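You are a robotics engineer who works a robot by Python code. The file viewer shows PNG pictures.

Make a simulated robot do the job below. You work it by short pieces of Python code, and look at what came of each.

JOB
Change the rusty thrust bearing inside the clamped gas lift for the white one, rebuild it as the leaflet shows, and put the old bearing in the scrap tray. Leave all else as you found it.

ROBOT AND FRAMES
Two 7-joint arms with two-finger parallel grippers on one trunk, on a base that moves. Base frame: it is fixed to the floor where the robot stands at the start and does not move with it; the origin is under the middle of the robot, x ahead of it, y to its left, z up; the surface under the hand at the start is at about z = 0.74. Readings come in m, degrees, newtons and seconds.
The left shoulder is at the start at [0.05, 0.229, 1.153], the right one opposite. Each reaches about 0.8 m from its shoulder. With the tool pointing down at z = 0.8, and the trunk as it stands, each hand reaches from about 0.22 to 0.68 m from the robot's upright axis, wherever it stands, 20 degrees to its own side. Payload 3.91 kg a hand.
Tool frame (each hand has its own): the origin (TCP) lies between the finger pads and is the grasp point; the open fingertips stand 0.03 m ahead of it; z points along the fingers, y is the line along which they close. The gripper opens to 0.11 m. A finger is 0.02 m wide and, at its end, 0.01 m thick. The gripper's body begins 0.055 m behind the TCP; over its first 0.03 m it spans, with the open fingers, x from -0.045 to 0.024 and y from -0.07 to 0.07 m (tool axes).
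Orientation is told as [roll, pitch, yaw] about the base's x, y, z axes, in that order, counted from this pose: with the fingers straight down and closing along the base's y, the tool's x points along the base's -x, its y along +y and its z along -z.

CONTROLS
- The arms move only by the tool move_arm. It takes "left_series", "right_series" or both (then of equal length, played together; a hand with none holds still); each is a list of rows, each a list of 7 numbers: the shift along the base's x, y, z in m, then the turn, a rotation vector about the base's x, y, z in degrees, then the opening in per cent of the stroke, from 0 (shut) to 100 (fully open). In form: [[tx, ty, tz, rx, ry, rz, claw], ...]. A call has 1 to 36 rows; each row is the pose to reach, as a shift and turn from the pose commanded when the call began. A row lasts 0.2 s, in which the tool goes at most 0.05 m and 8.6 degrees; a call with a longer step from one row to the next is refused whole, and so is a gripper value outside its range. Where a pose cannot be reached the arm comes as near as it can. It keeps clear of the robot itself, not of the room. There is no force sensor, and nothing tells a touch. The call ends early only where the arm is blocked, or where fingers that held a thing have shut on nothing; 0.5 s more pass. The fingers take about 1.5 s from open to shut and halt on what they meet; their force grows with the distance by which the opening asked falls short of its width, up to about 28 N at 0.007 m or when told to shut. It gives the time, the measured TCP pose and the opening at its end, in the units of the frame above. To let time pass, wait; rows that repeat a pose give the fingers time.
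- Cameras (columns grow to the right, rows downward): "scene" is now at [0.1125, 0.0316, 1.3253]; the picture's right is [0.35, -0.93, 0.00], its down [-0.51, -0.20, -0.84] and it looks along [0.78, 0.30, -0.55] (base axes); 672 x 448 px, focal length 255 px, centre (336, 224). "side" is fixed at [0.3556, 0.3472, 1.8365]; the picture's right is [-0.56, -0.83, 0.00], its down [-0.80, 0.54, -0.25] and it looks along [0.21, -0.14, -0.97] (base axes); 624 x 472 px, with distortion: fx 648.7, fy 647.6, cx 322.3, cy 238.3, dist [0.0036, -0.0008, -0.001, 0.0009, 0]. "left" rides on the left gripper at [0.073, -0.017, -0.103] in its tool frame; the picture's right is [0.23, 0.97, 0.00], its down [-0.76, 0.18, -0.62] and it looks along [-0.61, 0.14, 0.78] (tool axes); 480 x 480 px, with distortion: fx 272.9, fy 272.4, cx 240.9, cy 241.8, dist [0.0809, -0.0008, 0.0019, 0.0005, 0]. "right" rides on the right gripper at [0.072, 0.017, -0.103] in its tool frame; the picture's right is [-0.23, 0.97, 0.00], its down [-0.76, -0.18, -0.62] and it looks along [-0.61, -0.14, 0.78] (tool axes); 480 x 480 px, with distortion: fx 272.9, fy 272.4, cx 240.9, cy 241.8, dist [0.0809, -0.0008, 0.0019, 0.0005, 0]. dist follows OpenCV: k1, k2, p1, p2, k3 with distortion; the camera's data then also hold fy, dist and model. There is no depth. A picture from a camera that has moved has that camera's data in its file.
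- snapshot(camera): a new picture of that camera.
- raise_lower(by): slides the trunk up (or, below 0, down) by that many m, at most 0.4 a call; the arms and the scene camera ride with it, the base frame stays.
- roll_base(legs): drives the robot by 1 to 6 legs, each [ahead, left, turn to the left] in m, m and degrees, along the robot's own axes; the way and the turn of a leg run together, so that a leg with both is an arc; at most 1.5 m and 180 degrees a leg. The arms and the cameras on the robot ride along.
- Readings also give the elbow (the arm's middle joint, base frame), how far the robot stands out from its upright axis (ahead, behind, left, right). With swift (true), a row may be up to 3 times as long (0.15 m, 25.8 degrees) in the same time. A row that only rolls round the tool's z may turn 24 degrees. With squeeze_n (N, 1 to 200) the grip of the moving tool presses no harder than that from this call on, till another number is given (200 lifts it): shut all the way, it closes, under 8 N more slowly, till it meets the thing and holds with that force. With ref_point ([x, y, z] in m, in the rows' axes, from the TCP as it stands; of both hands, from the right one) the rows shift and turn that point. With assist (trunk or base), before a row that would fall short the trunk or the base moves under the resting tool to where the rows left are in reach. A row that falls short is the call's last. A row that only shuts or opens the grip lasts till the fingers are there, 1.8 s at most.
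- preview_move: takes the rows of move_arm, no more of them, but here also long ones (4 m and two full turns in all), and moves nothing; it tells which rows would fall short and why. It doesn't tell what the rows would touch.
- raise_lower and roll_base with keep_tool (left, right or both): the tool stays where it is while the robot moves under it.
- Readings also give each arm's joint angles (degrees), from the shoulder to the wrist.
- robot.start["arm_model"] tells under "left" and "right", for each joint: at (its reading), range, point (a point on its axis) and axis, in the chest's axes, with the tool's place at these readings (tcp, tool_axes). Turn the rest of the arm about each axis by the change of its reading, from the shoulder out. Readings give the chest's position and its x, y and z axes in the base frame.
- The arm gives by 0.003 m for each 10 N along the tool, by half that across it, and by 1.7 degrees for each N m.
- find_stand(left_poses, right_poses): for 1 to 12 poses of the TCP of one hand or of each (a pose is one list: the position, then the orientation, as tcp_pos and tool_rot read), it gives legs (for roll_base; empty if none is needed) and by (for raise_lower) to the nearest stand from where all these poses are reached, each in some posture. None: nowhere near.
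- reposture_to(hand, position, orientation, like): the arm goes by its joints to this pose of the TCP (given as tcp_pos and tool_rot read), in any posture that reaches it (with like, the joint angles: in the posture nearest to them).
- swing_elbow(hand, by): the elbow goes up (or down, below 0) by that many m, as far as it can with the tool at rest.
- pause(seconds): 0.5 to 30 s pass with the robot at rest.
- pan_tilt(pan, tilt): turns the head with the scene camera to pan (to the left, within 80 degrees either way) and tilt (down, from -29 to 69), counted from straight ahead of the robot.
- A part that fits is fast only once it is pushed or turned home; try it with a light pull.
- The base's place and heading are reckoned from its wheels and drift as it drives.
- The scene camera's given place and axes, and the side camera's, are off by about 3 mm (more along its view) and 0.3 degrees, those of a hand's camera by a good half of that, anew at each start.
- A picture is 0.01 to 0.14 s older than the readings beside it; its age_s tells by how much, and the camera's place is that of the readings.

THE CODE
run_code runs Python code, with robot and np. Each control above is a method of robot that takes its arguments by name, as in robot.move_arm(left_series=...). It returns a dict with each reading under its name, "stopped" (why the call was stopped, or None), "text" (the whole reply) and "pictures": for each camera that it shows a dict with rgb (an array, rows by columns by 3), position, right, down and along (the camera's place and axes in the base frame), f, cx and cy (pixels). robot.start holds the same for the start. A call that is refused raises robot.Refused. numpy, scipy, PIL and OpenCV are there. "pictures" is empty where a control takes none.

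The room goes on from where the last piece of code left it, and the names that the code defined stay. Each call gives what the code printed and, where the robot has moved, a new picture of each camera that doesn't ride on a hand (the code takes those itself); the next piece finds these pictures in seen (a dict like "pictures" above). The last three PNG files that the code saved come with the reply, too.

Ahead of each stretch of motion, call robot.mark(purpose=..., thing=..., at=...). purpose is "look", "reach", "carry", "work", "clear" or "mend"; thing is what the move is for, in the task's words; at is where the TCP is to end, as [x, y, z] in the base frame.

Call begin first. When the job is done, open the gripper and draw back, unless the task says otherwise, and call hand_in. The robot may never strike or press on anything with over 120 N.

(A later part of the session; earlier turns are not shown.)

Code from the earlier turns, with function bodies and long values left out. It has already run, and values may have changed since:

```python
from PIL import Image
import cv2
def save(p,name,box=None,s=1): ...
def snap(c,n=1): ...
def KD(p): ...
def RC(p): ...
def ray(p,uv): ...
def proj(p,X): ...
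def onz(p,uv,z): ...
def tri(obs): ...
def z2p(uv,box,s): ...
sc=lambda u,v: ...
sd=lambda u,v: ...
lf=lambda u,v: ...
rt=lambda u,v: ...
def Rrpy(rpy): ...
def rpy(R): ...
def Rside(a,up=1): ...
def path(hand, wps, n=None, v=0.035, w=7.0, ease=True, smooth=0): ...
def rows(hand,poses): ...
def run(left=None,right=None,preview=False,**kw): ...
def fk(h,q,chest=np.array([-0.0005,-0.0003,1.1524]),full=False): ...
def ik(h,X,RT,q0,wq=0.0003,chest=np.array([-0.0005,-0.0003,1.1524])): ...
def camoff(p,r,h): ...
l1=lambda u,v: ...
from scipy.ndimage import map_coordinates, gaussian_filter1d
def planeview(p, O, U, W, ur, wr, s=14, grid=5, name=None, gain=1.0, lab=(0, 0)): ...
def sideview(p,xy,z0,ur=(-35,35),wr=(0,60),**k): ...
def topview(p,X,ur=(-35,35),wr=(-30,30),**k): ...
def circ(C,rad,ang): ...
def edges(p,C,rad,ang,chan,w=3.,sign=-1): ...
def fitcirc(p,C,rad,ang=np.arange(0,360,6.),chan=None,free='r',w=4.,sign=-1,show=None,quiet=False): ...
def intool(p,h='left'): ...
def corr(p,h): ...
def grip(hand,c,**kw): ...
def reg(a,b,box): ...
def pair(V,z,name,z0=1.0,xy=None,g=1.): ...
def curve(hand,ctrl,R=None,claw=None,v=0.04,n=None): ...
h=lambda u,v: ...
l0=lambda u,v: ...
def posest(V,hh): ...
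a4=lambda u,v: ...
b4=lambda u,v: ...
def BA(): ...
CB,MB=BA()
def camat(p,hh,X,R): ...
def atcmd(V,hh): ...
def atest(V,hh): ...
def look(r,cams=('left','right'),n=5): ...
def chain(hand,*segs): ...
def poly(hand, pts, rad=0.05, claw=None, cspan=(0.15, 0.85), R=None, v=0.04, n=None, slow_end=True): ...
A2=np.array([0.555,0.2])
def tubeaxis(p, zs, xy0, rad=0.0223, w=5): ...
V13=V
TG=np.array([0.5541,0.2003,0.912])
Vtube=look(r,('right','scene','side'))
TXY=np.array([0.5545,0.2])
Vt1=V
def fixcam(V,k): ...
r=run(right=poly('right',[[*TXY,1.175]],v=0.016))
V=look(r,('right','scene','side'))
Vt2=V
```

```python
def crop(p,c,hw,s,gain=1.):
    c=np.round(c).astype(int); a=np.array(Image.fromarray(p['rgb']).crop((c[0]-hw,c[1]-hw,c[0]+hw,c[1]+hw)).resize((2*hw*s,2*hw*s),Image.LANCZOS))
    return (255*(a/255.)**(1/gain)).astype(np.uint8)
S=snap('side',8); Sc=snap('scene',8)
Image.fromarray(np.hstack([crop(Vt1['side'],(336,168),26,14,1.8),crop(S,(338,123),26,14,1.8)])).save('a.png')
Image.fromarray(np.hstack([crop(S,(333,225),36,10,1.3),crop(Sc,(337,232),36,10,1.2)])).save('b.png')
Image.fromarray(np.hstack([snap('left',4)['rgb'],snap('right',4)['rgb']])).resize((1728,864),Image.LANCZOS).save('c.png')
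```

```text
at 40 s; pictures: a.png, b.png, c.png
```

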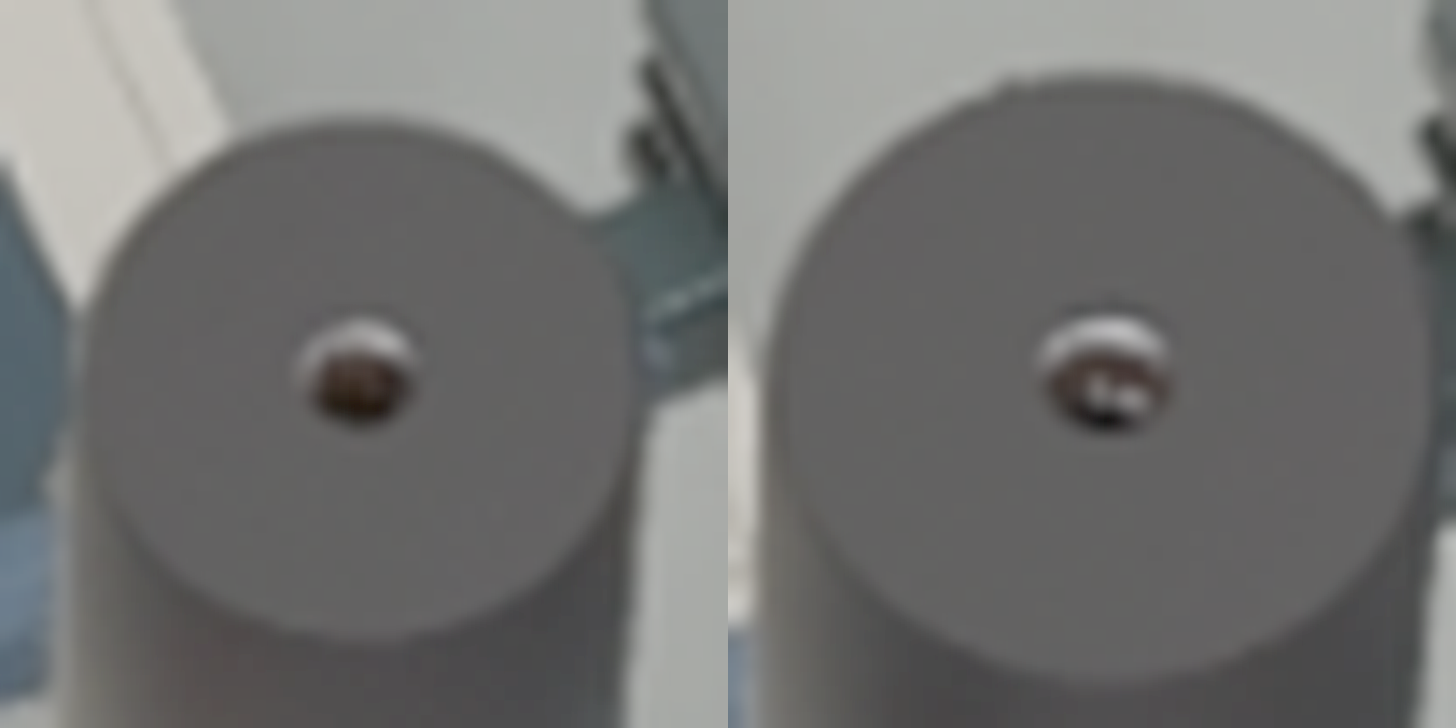

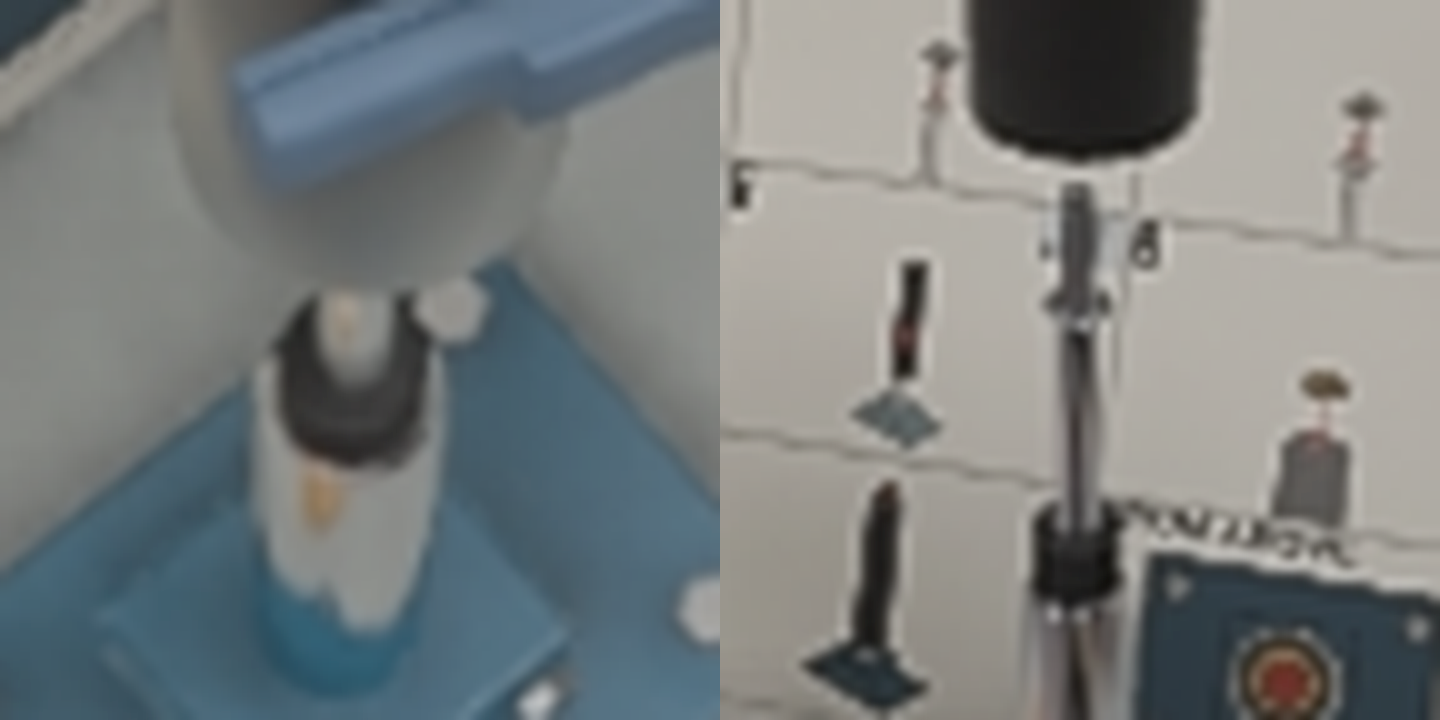

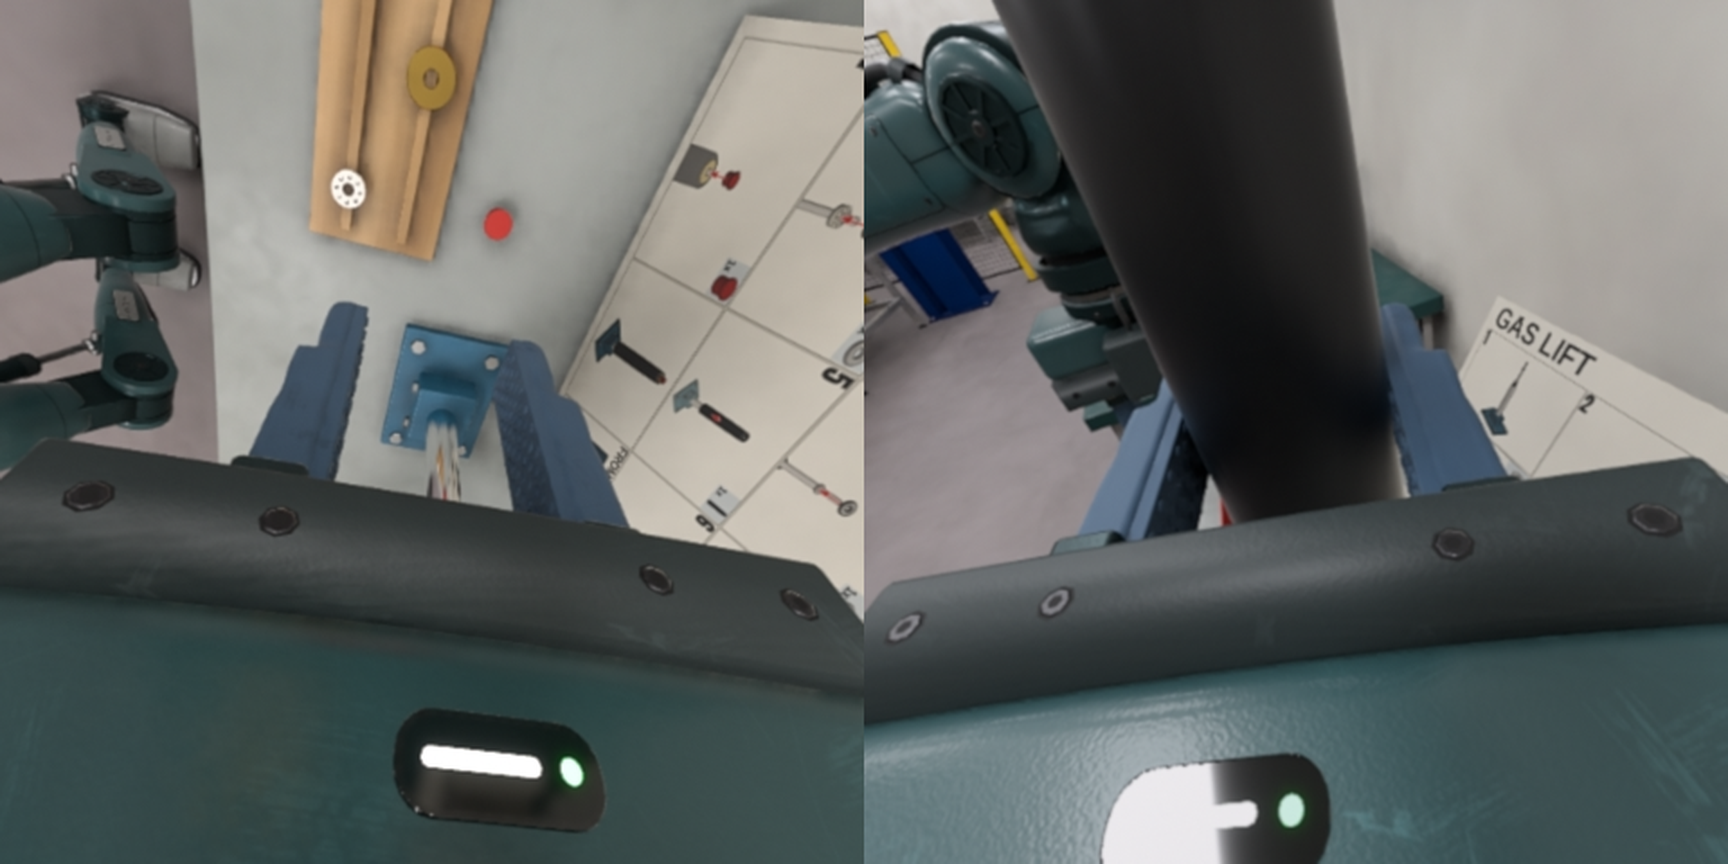

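```python
def bottom_z(p,xy,zg,rad=0.0242):
    d=np.array(xy)-p['position'][:2]; d/=np.linalg.norm(d); zs=zg+np.arange(-12,12,0.1)*1e-3
    g=cv2.cvtColor(p['rgb'],cv2.COLOR_RGB2GRAY).astype(float); out=[]
    for a in np.radians([-50,-40,-25,0,25,40,50]):
        e=-np.array([d[0]*np.cos(a)-d[1]*np.sin(a),d[0]*np.sin(a)+d[1]*np.cos(a)])*rad+xy
        uv=proj(p,np.c_[np.tile(e,(len(zs),1)),zs]); pr=map_coordinates(g,[uv[:,1],uv[:,0]],order=1); out.append(zs[np.argmax(np.abs(gaussian_filter1d(pr,15,order=1)))])
    return np.round(np.array(out)*1000,1)
for W in (Vt1,Vt2):
    X,_=posest(W,'right')
    for k in ('scene','side'): print(k,X,bottom_z(fixcam(W,k),X[:2]+[0,-0.0007],X[2]-0.116)-X[2]*1000)
for uv in ((110,330),(300,389),(480,445),(507,252),(243,214)): print('table edge',onz(CB['scene'],uv,0.74))
SP=np.array([0.445,0.25])
pr=poly('right',[[*SP,1.175],[*SP,0.858]],rad=[(0.065,0.08)],v=0.047)
print(np.array([p[0] for p in pr])); run(right=pr,preview=True)
q=r['right_joint angles']
for p,R,c in pr: q,e=ik('right',p,R,q)
print(q,fk('right',q,full=True)[2])
```

```text
scene [0.5545 0.2014 1.0606] [-113.2828 -113.7828 -114.1828 -118.4828 -115.0828 -114.4828 -116.7828]
side [0.5545 0.2014 1.0606] [-119.7828 -113.9828 -116.1828 -116.6828 -117.9828 -118.7828 -118.1828]
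scene [0.5554 0.1989 1.1736] [-113.5396 -112.8396 -113.1396 -113.1396 -112.8396 -112.5396 -112.1396]
side [0.5554 0.1989 1.1736] [-121.1396 -119.1396 -111.9396 -118.5396 -116.9396 -118.6396 -125.3396]
table edge [0.278  0.7141 0.74  ]
table edge [0.3274 0.1952 0.74  ]
table edge [ 0.3602 -0.1512  0.74  ]
table edge [ 0.9928 -0.2875  0.74  ]
table edge [0.8735 0.7638 0.74  ]
[[0.5426 0.2054 1.175 ]
 [0.5148 0.2181 1.175 ]
 [0.4759 0.2359 1.1688]
 [0.4506 0.2474 1.1367]
 [0.445  0.25   1.0937]
 [0.445  0.25   1.0501]
 [0.445  0.25   1.0064]
 [0.445  0.25   0.9628]
 [0.445  0.25   0.9191]
 [0.445  0.25   0.8864]
 [0.445  0.25   0.8667]
 [0.445  0.25   0.858 ]]
every row is in reach
[  34.1881   -7.642   -59.7155   58.9097  -53.0819   26.9069 -102.6736] [[ 0.0495 -0.1649  1.1524]
 [ 0.0495 -0.2293  1.1524]
 [ 0.1013 -0.2169  1.0761]
 [ 0.2292 -0.1709  0.9058]
 [ 0.2917 -0.1006  0.8783]
 [ 0.4119  0.0629  0.858 ]
 [ 0.4216  0.117   0.858 ]]
at 40 s; pictures: scene, side
```

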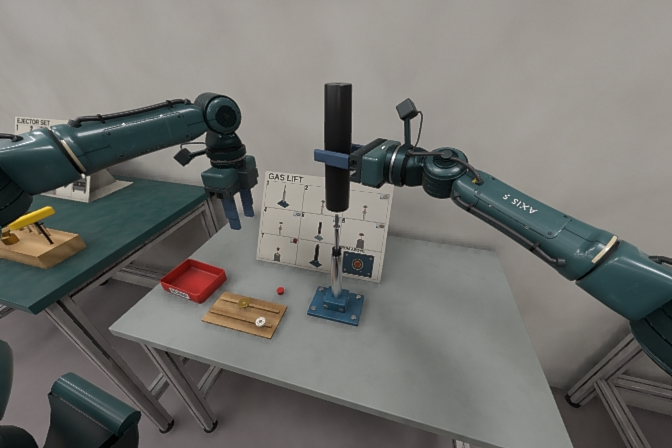

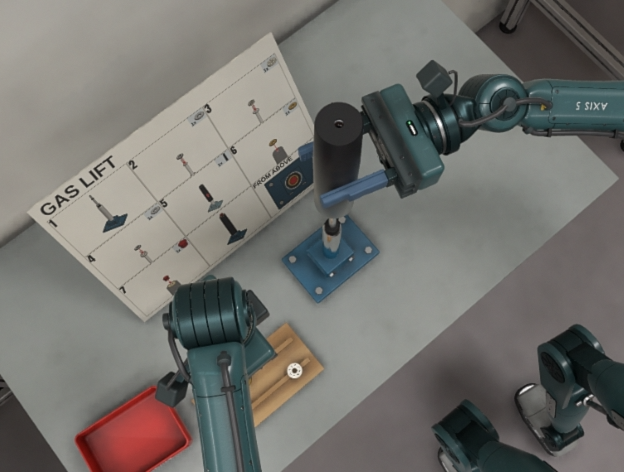

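```python
pr=poly('right',[[*SP,1.175],[*SP,0.8575]],rad=[(0.065,0.08)],v=0.047)
robot.mark(purpose="carry",thing="outer tube with the clinging washers and rusty bearing, mouth down onto the table",at=[*SP,0.8575])
r=run(right=pr); V=look(r,('left','right','scene','side')); Vt3=V
def tubelook(V,name='a.png'):
    X,_=posest(V,'right'); s=fixcam(V,'side'); c=fixcam(V,'scene')
    Image.fromarray(np.hstack([crop(s,proj(s,X+[0,0,0.114]),24,14,1.8),crop(c,proj(c,X-[0,0,0.116]),24,14,1.2)])).save(name)
tubelook(V); save(V['left'],'b.png',s=2)
```

```text
right cmd [0.445  0.25   0.8575] read [0.4463, 0.2487, 0.856] [-166.4, 89.8, 93.6] open 0.0479 q [32.2, -8.7, -55.9, 58.8, -58.8, 29.1, -100.7]
t 42.5 stopped None chest [0.0003, -0.0014, 1.1514] base [-0.001, 0.0001, -0.1]
  left est-cmd mm [-0.36 -0.3   1.81] deg [0.01 0.03 0.02]
  right est-cmd mm [ 0.69 -0.87 -0.48] deg [ 0.22 -0.02  0.02]
view 18
at 44 s; pictures: scene, side, a.png, b.png
```

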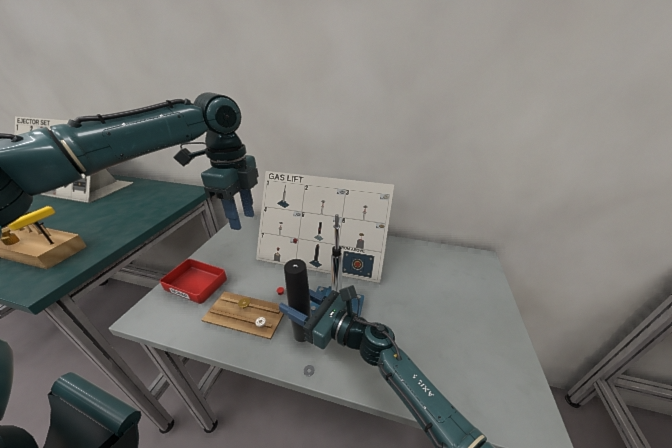

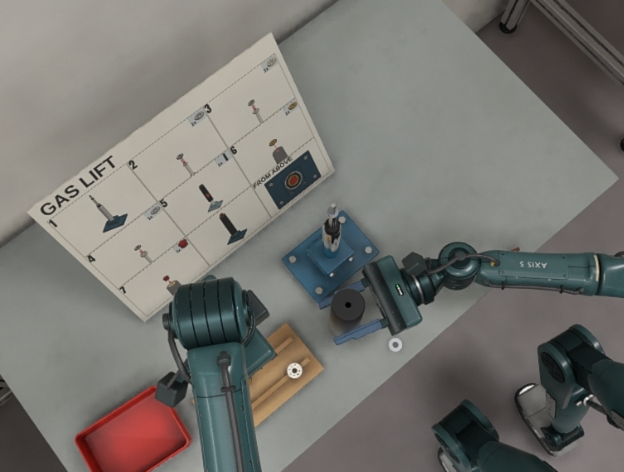

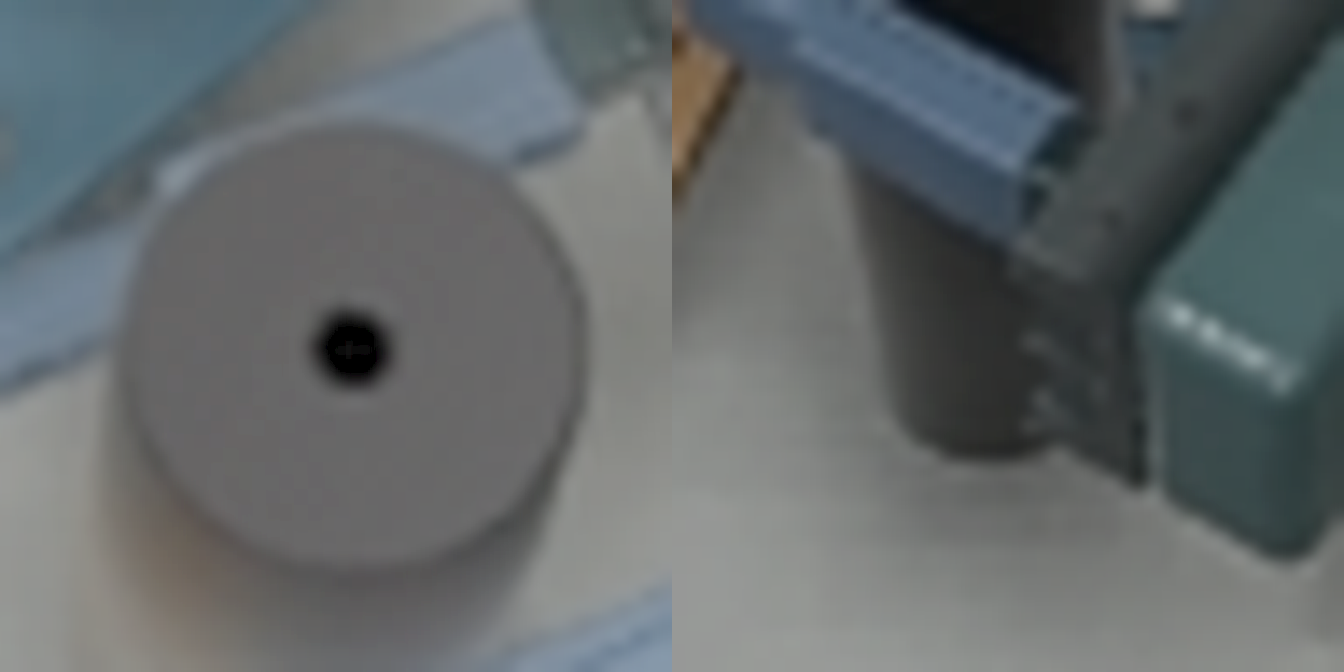

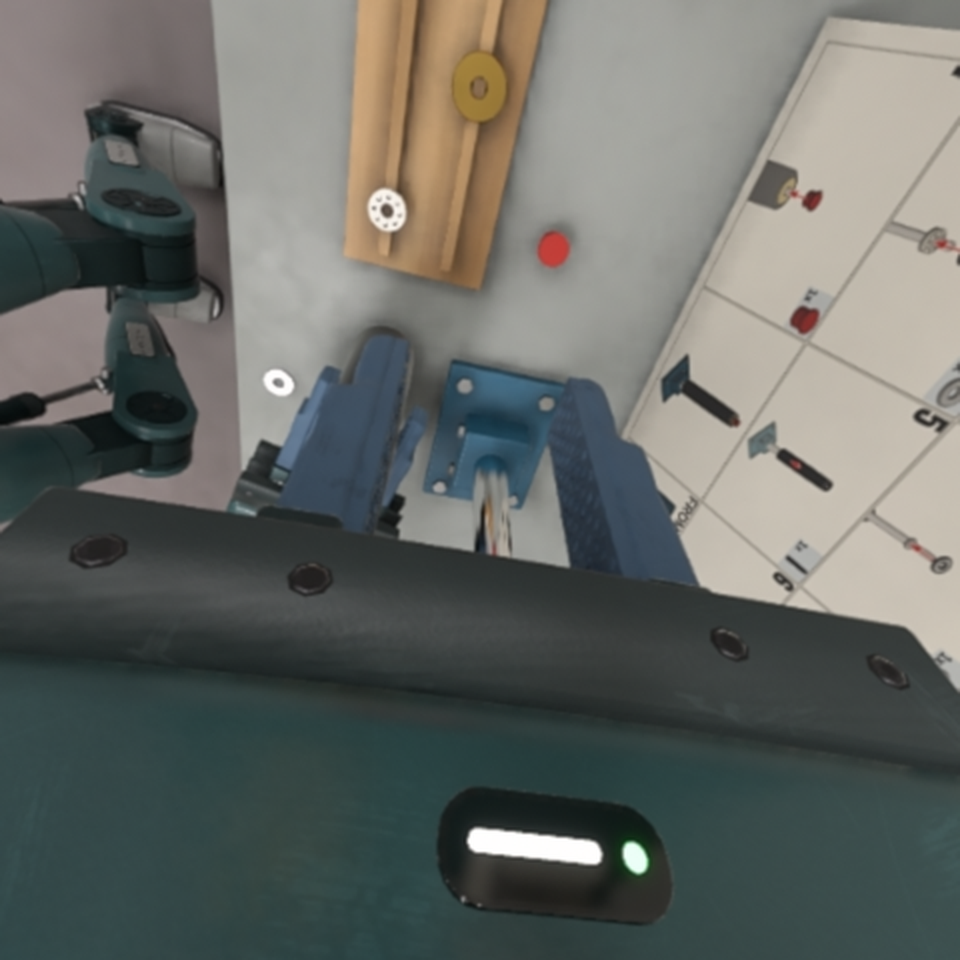

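```python
V=look(r,('left','right','scene','side'),n=6); Vt4=V
S=fixcam(V,'side'); Sc=fixcam(V,'scene')
Image.fromarray(np.vstack([np.hstack([crop(S,(333,218),24,10,1.2),crop(Sc,(337,228),24,10,1.2),crop(S,(516,249),24,10,1.3)]),np.hstack([crop(S,(395,345),24,10),crop(Sc,(309,370),24,10),crop(fixcam(Vt3,'side'),(516,249),24,10,1.3)])])).save('a.png')
save(V['side'],'b.png',s=2.5); save(V['right'],'c.png',s=2)
print(onz(S,(395,345),0.742),onz(S,(516,249),0.744))
```

```text
left est-cmd mm [-0.36 -0.3   1.81] deg [0.01 0.03 0.02]
  right est-cmd mm [ 0.69 -0.87 -0.48] deg [ 0.22 -0.02  0.02]
view 19
[0.3678 0.1959 0.742 ] [ 0.385  -0.0729  0.744 ]
at 44 s; pictures: a.png, b.png, c.png
```

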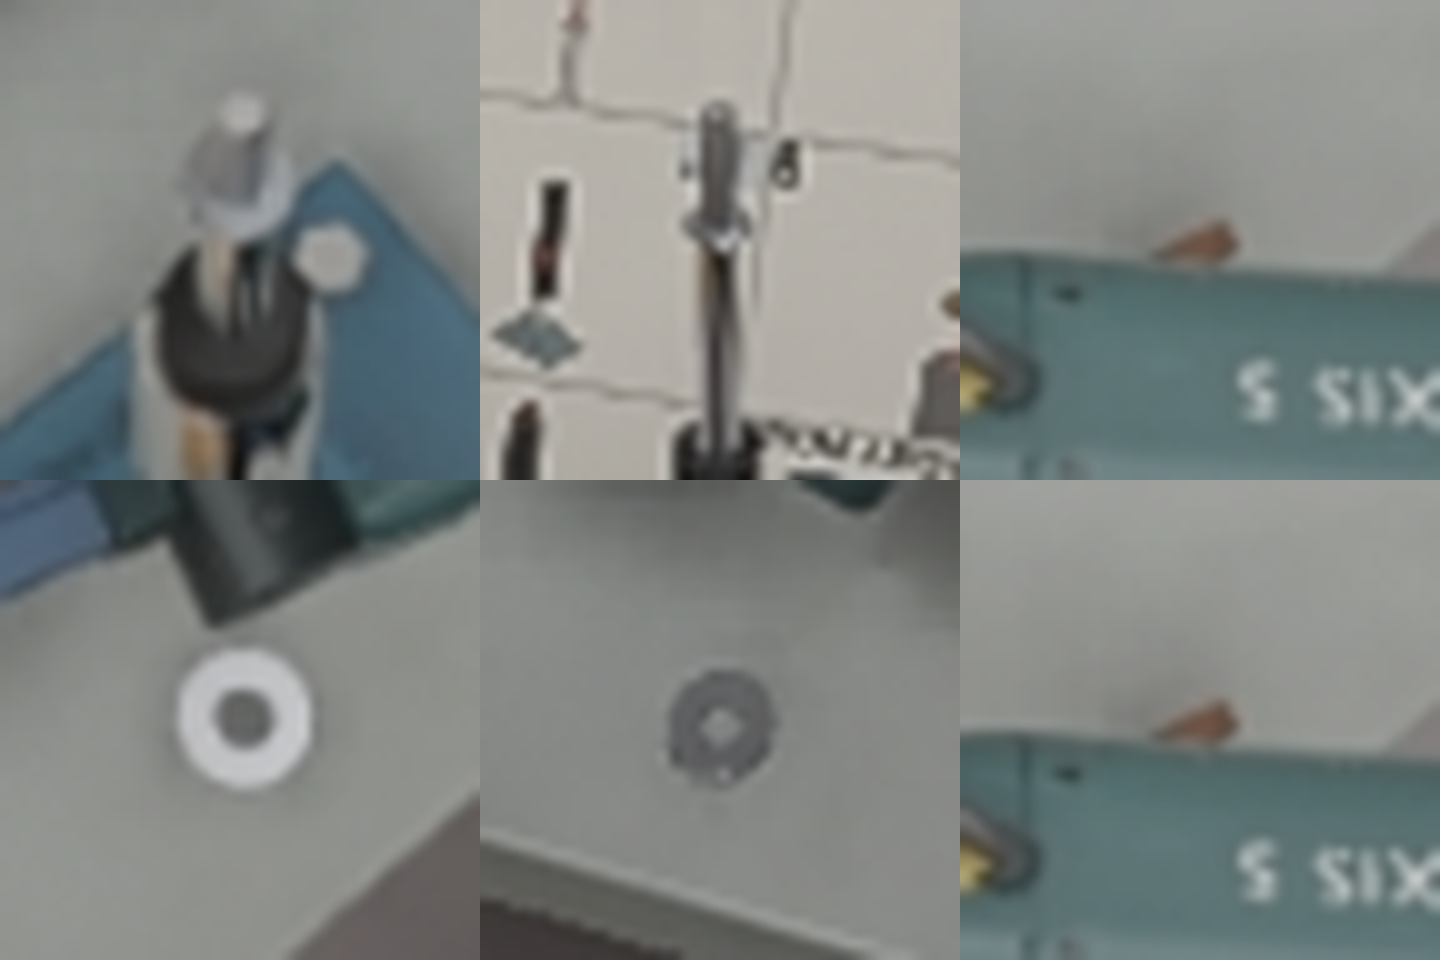

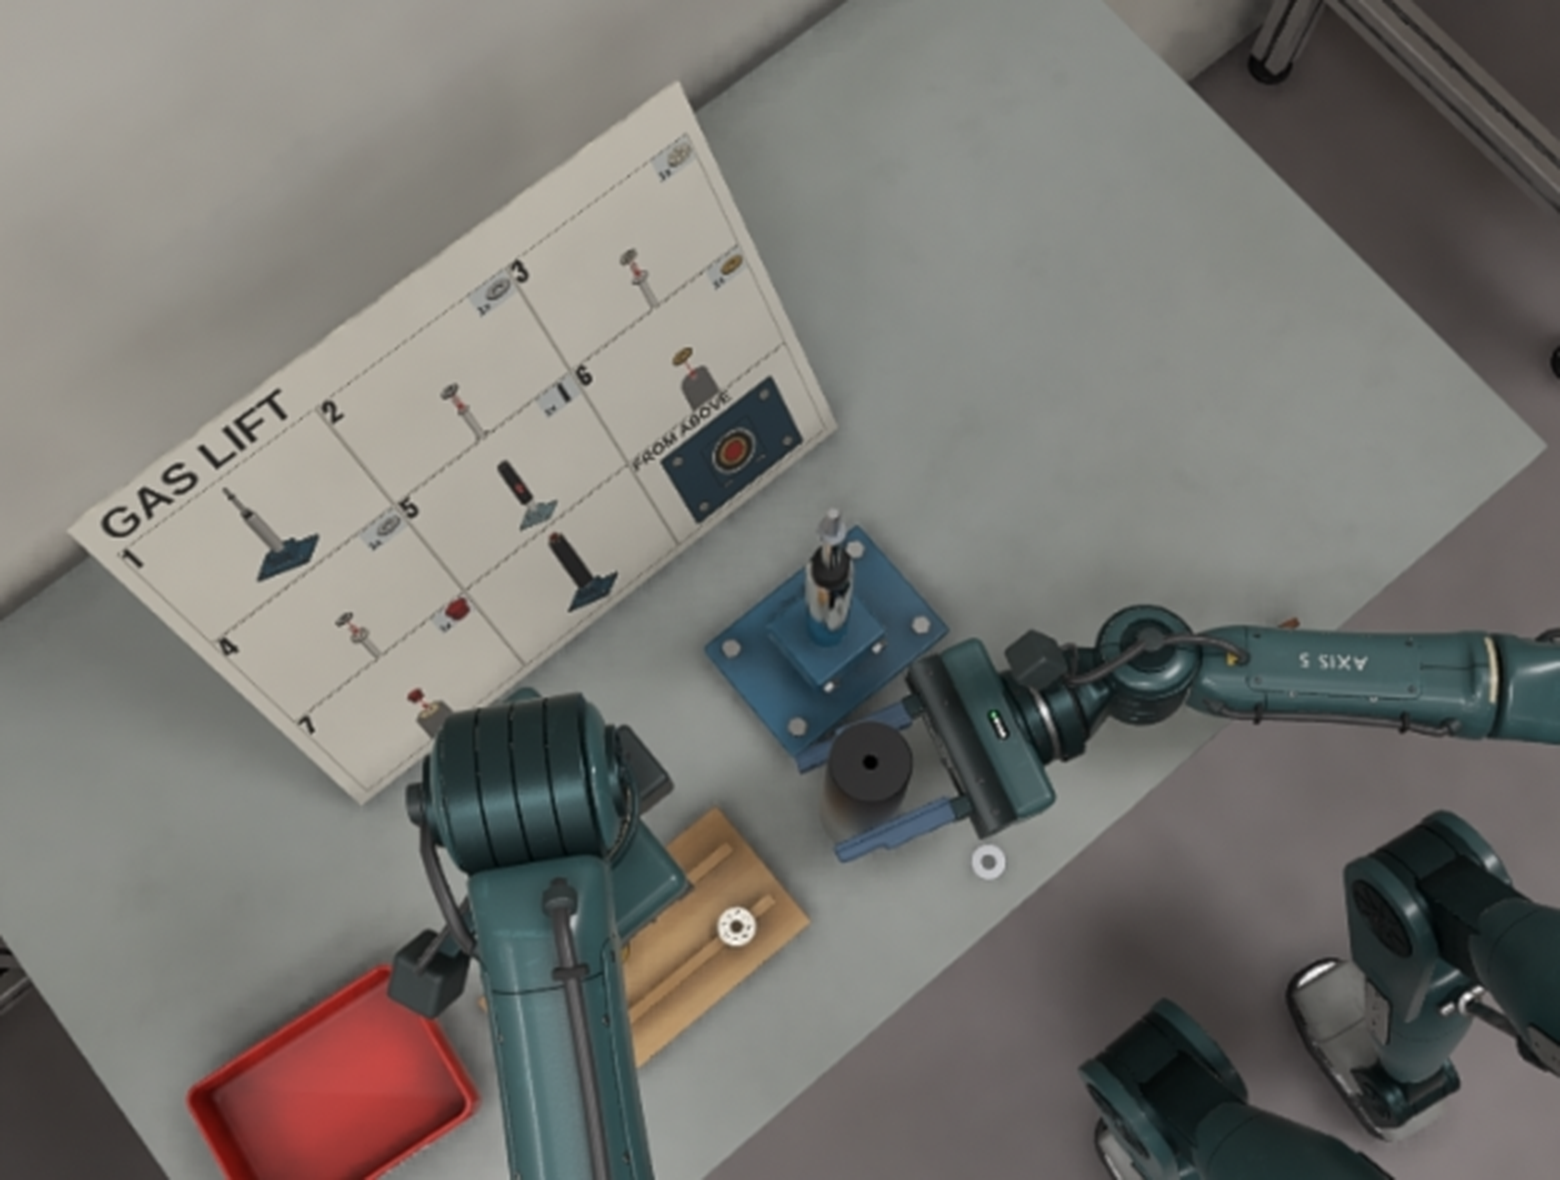

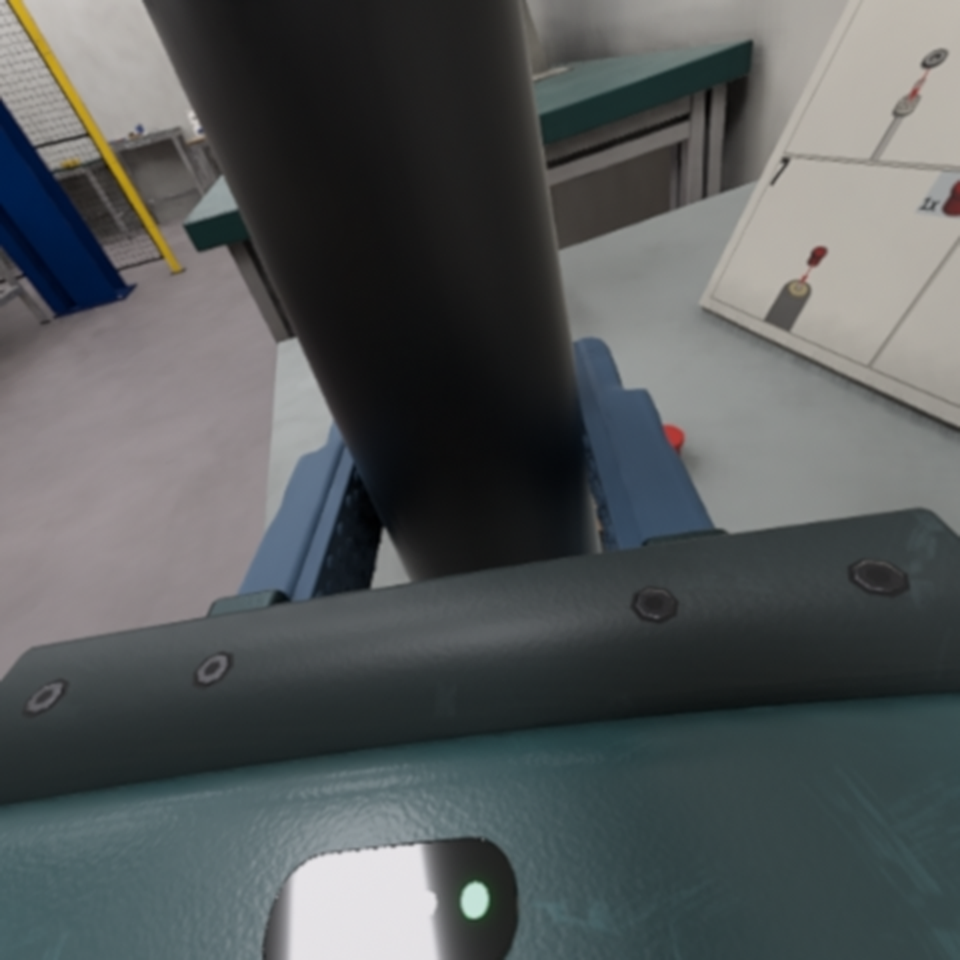

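```python
def prof(p,c,n=7):
    c=np.round(c).astype(int); return cv2.cvtColor(p['rgb'],cv2.COLOR_RGB2GRAY)[c[1]-n:c[1]+n+1,c[0]-n:c[0]+n+1]
print(prof(S,(348,305))); print(prof(Vt1['side'],(335,168)))
fitcirc(S,[0.4457,0.249,0.971],0.0045,chan=[.3,.6,.1],sign=1,w=2)
fitcirc(S,[0.3678,0.1959,0.7425],0.0045,chan=[.3,.6,.1],sign=1,w=2)
fitcirc(S,[0.3678,0.1959,0.7425],0.012,chan=[.3,.6,.1],sign=-1,w=2)
def dif(a,b,g=5):
    a=a['rgb'].astype(float); b=b['rgb'].astype(float); k=np.median(a/(b+1),axis=(0,1)); return np.clip(128+g*(a-(b+1)*k),0,255).astype(np.uint8)
save(dif(V['side'],Vt2['side']),'a.png',s=2.2); save(dif(V['scene'],Vt2['scene']),'b.png',s=2.2); save(dif(V['left'],Vt1['left']),'c.png',s=2)
```

```text
[[48 49 48 49 50 49 50 50 50 49 50 50 49 49 49]
 [48 49 49 50 49 50 50 50 50 50 49 50 49 49 49]
 [48 49 50 50 50 51 49 51 51 50 50 49 49 49 50]
 [48 49 49 50 50 48 43 49 52 54 50 50 50 50 50]
 [49 50 50 50 42 25 13 16 26 47 49 50 49 50 50]
 [49 50 50 50 33  7  0  0  3 22 42 49 49 49 50]
 [49 50 50 46 17  0  0  0  0 11 39 51 50 50 50]
 [50 50 50 47 21  1  0  0  0 10 39 52 51 51 51]
 [49 50 50 50 34 10  0  0  2 22 44 51 51 50 50]
 [50 50 50 51 48 33 19 15 22 42 51 51 51 51 51]
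 [49 49 49 51 51 51 52 52 50 50 51 50 51 51 50]
 [49 50 50 50 50 51 52 52 50 50 50 51 51 50 50]
 [49 50 50 50 50 50 50 50 50 51 51 51 51 51 50]
 [50 49 50 50 50 50 50 50 50 51 51 50 50 50 51]
 [50 50 50 50 50 49 50 50 51 51 51 51 51 51 51]]
[[ 45  46  47  46  47  46  46  46  46  46  46  46  46  46  46]
 [ 46  46  46  47  46  46  45  46  47  46  47  46  46  47  46]
 [ 46  46  46  46  46  45  45  45  45  45  46  46  46  47  46]
 [ 46  46  46  45  44  44  45  52  51  45  43  46  47  46  46]
 [ 46  46  45  44  47  61  77  97 100  85  55  43  45  46  46]
 [ 46  46  45  48  72  79  85  86 102 121  96  50  44  46  46]
 [ 47  46  47  62  77  48  42  37  43  55  67  59  47  46  46]
 [ 46  46  48  61  52  24  22  22  21  16  27  43  44  46  46]
 [ 46  46  47  52  36  16  15  14  18  13  15  31  45  47  46]
 [ 46  46  46  44  26  10   8   7  10   9  19  34  47  46  46]
 [ 45  46  46  46  35  18  10   7   7  11  29  44  47  46  46]
 [ 46  46  47  47  47  41  33  25  27  35  45  47  47  46  46]
 [ 47  46  46  46  47  47  47  47  46  47  47  46  46  46  46]
 [ 46  47  46  47  46  47  46  47  47  47  46  46  46  46  46]
 [ 46  47  47  46  46  47  46  46  46  46  46  46  46  46  46]]
  circle [444.68 249.26 971.  ] dia 7.65 rms 0.095
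  circle [368.67 195.46 742.5 ] dia 9.79 rms 0.139
  circle [368.78 195.39 742.5 ] dia 22.4 rms 0.177
at 44 s; pictures: a.png, b.png, c.png
```

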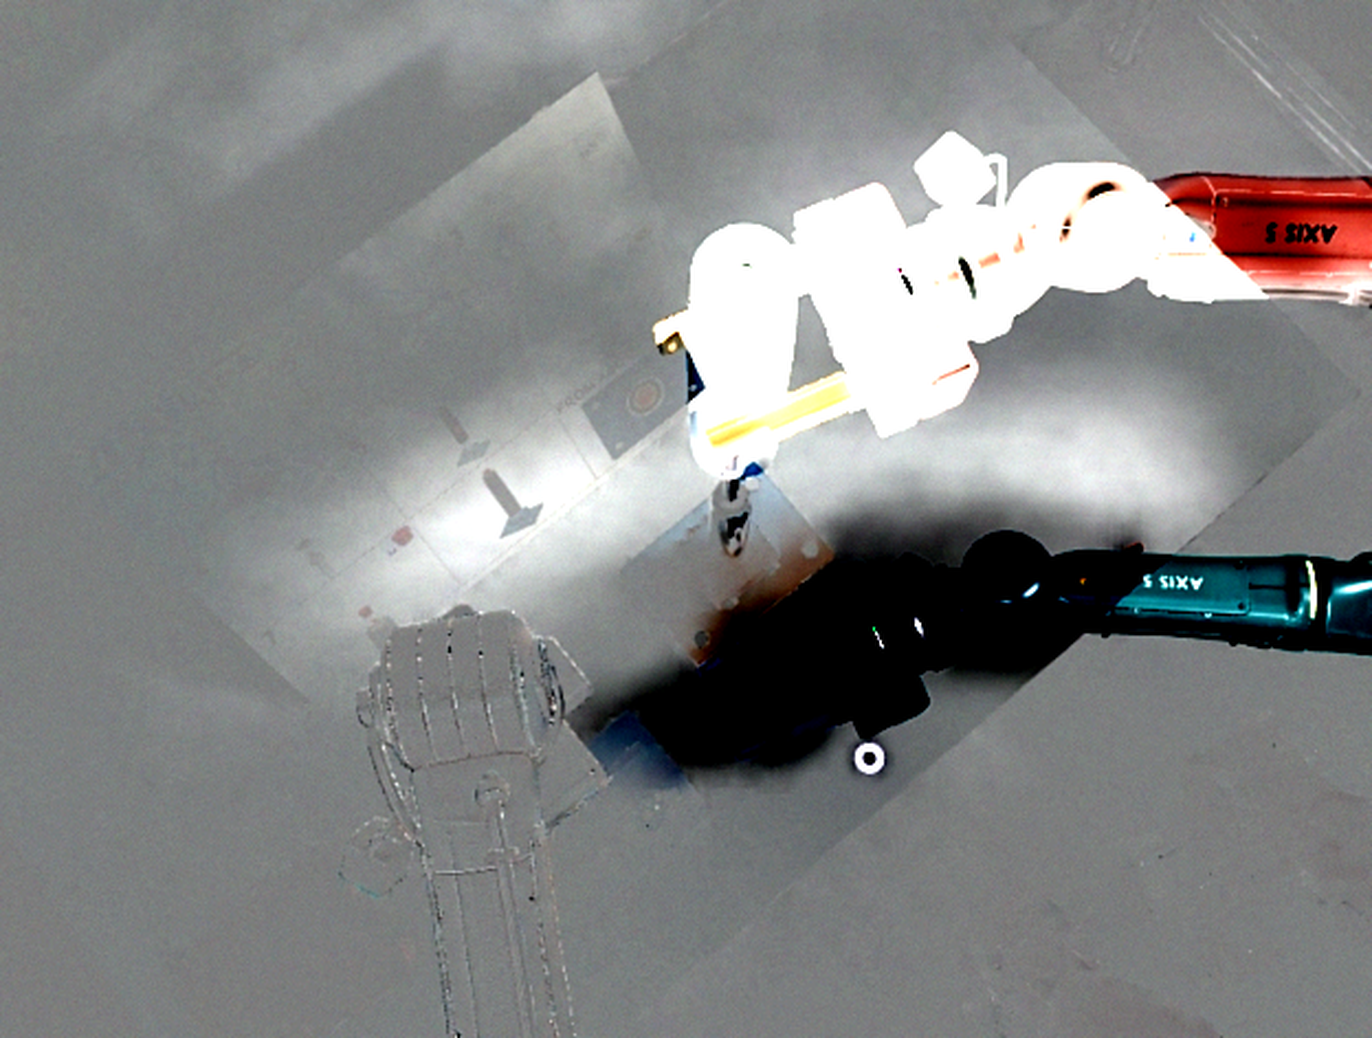

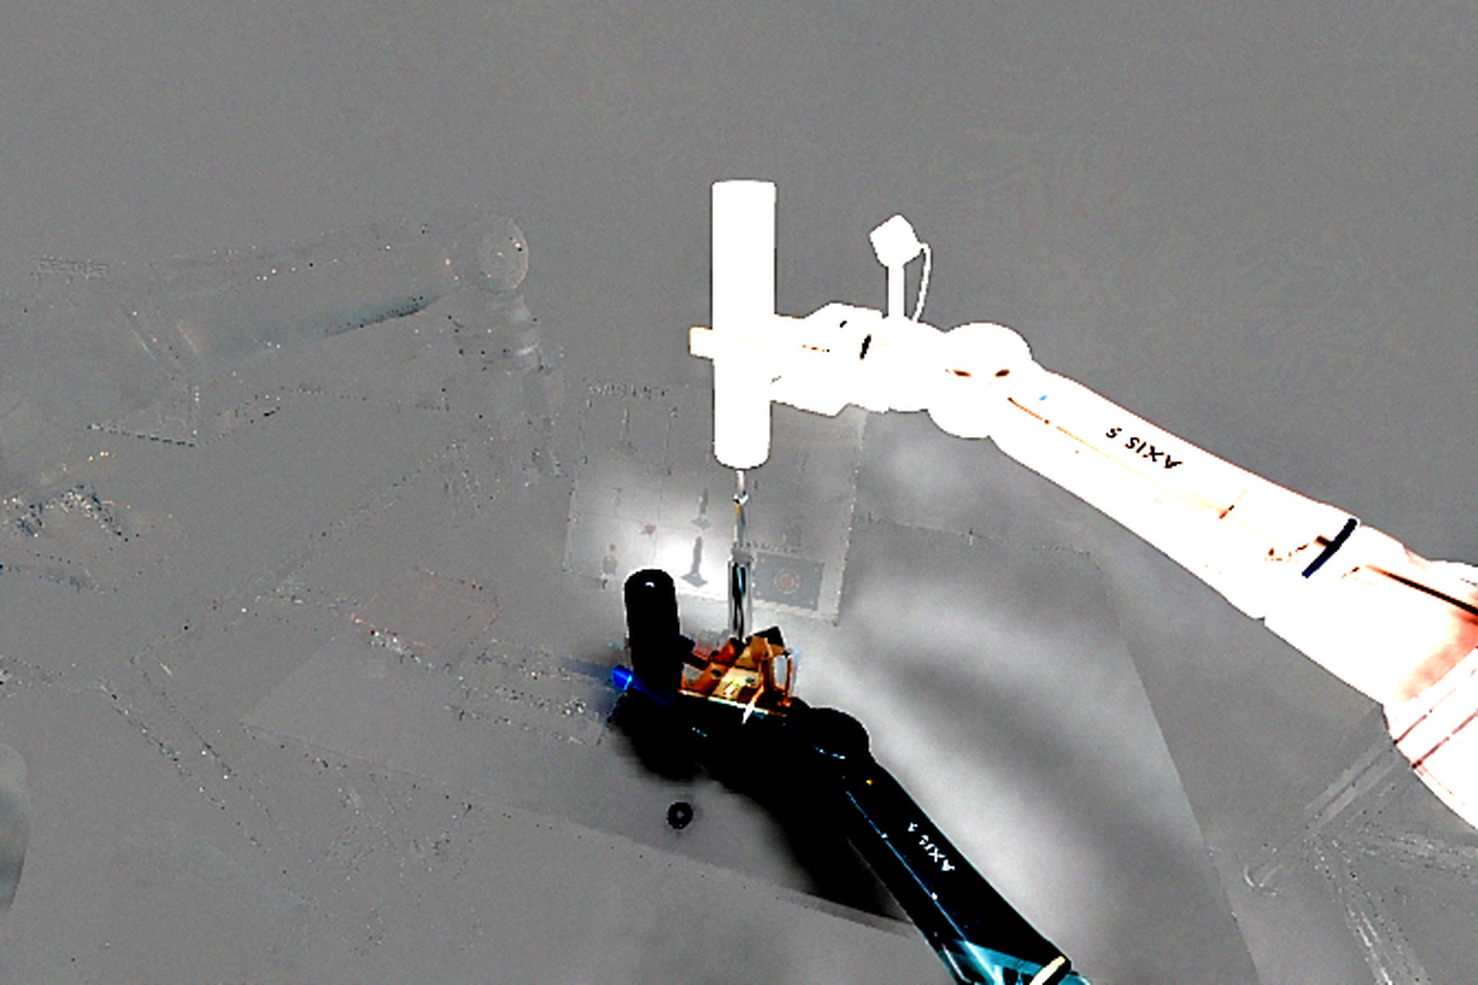

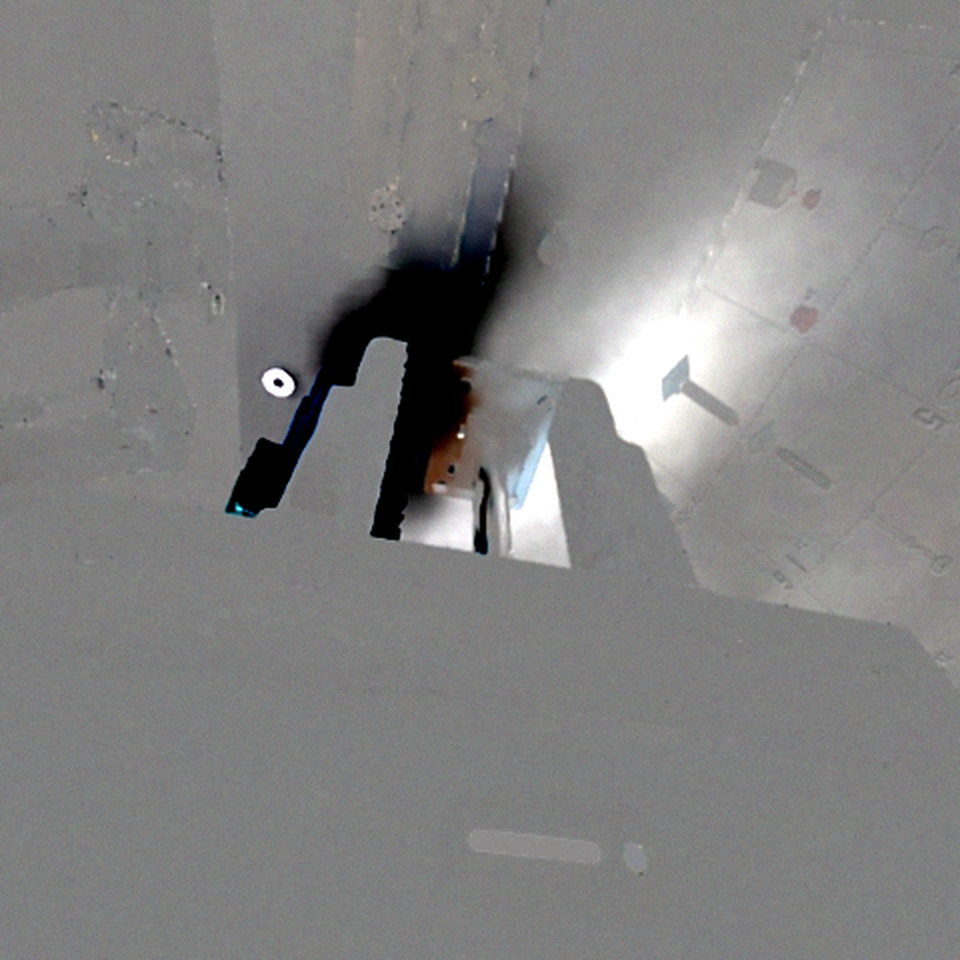

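```python
def holelook(V):
    X,_=posest(V,'right'); s=fixcam(V,'side'); c=fixcam(V,'scene')
    return np.vstack([crop(s,proj(s,X+[0,0,0.114]),12,16,1.8),crop(c,proj(c,X+[0,0,0.114]),12,16,1.8)])
ims=[holelook(Vt1),holelook(Vt4)]
robot.mark(purpose="mend",thing="last steel washer: let it come out of the tube",at=[*SP,0.8575])
r=robot.pause(seconds=4); V=look(r,('right','scene','side')); ims.append(holelook(V))
Image.fromarray(np.hstack(ims)).save('a.png'); print(prof(V['side'],(348,305),5))
```

```text
right est-cmd mm [ 0.51 -0.63 -0.34] deg [ 0.18 -0.    0.  ]
view 20
[[49 49 50 50 50 51 51 50 50 49 49]
 [50 50 51 49 47 48 53 54 50 49 49]
 [50 49 45 26 15 15 27 47 49 49 50]
 [50 50 35  9  0  0  2 22 42 49 50]
 [49 45 18  0  0  0  0 11 38 50 50]
 [49 46 18  0  0  0  0  9 38 52 51]
 [50 50 34 10  0  0  2 22 44 51 51]
 [50 51 48 32 19 15 22 42 50 51 50]
 [49 50 50 51 51 52 50 51 51 51 50]
 [49 50 50 50 51 51 50 50 51 51 50]
 [49 50 49 49 50 49 49 50 50 51 51]]
at 48 s; pictures: scene, side, a.png
```

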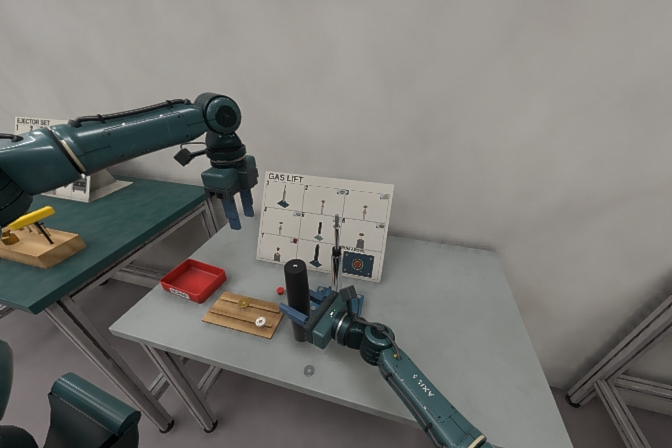

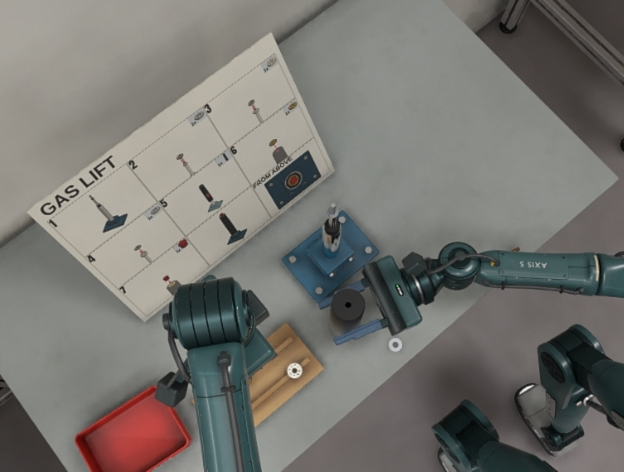

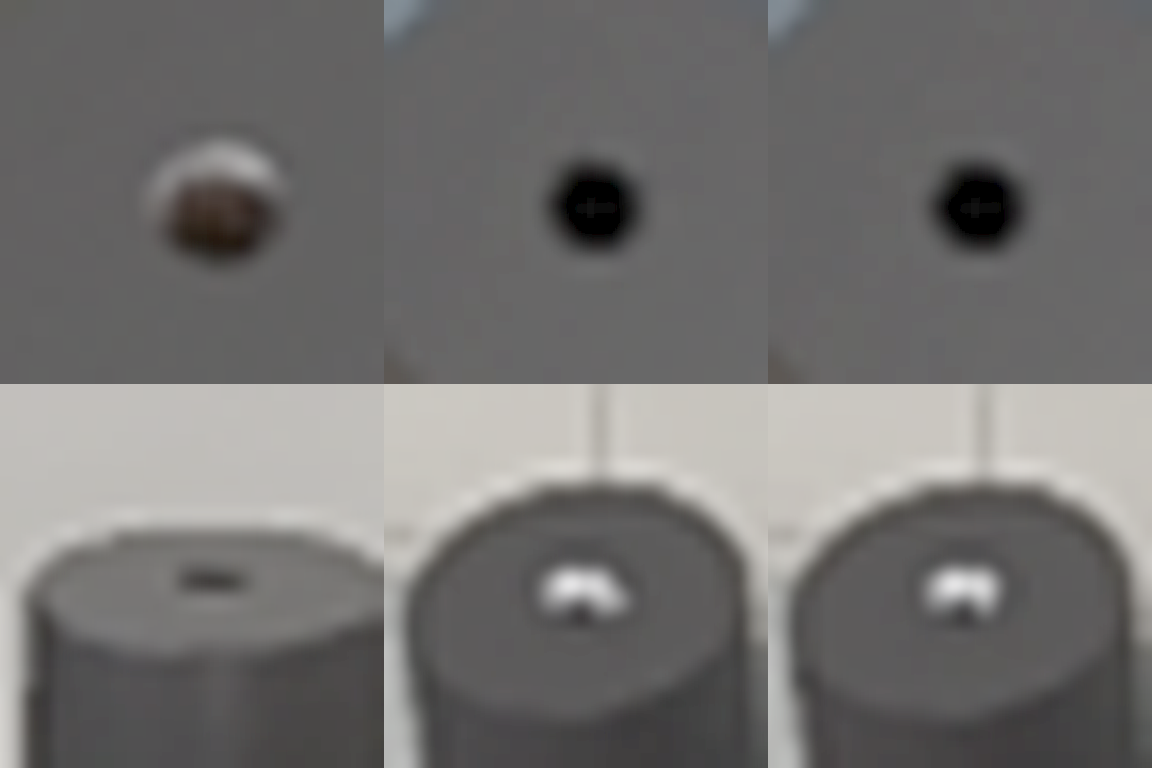

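```python
def holebright(V):
    X,_=posest(V,'right'); c=fixcam(V,'scene'); return prof(c,proj(c,X+[0,0,0.114]),3).max()
print(holebright(V))
for i in range(3):
    r=robot.pause(seconds=6); V=look(r,('right','scene','side'),n=3); b=holebright(V); print(r['time_s'],b)
    if b<90: break
ims.append(holelook(V)); Image.fromarray(np.hstack(ims)).save('a.png')
X,_=posest(V,'right')
planeview(fixcam(V,'scene'),X+[0,0,0.114],[0.55,-0.835,0],[0.835,0.55,0],(-30,30),(-30,30),s=12,name='b.png',gain=1.5)
```

```text
207
  right est-cmd mm [ 0.49 -0.63 -0.3 ] deg [ 0.18 -0.    0.03]
view 21
54.1 206
  right est-cmd mm [ 0.47 -0.63 -0.3 ] deg [ 0.18 -0.    0.07]
view 22
60.1 207
  right est-cmd mm [ 0.48 -0.63 -0.3 ] deg [ 0.18 -0.    0.1 ]
view 23
66.1 206
at 66 s; pictures: scene, side, a.png, b.png
```

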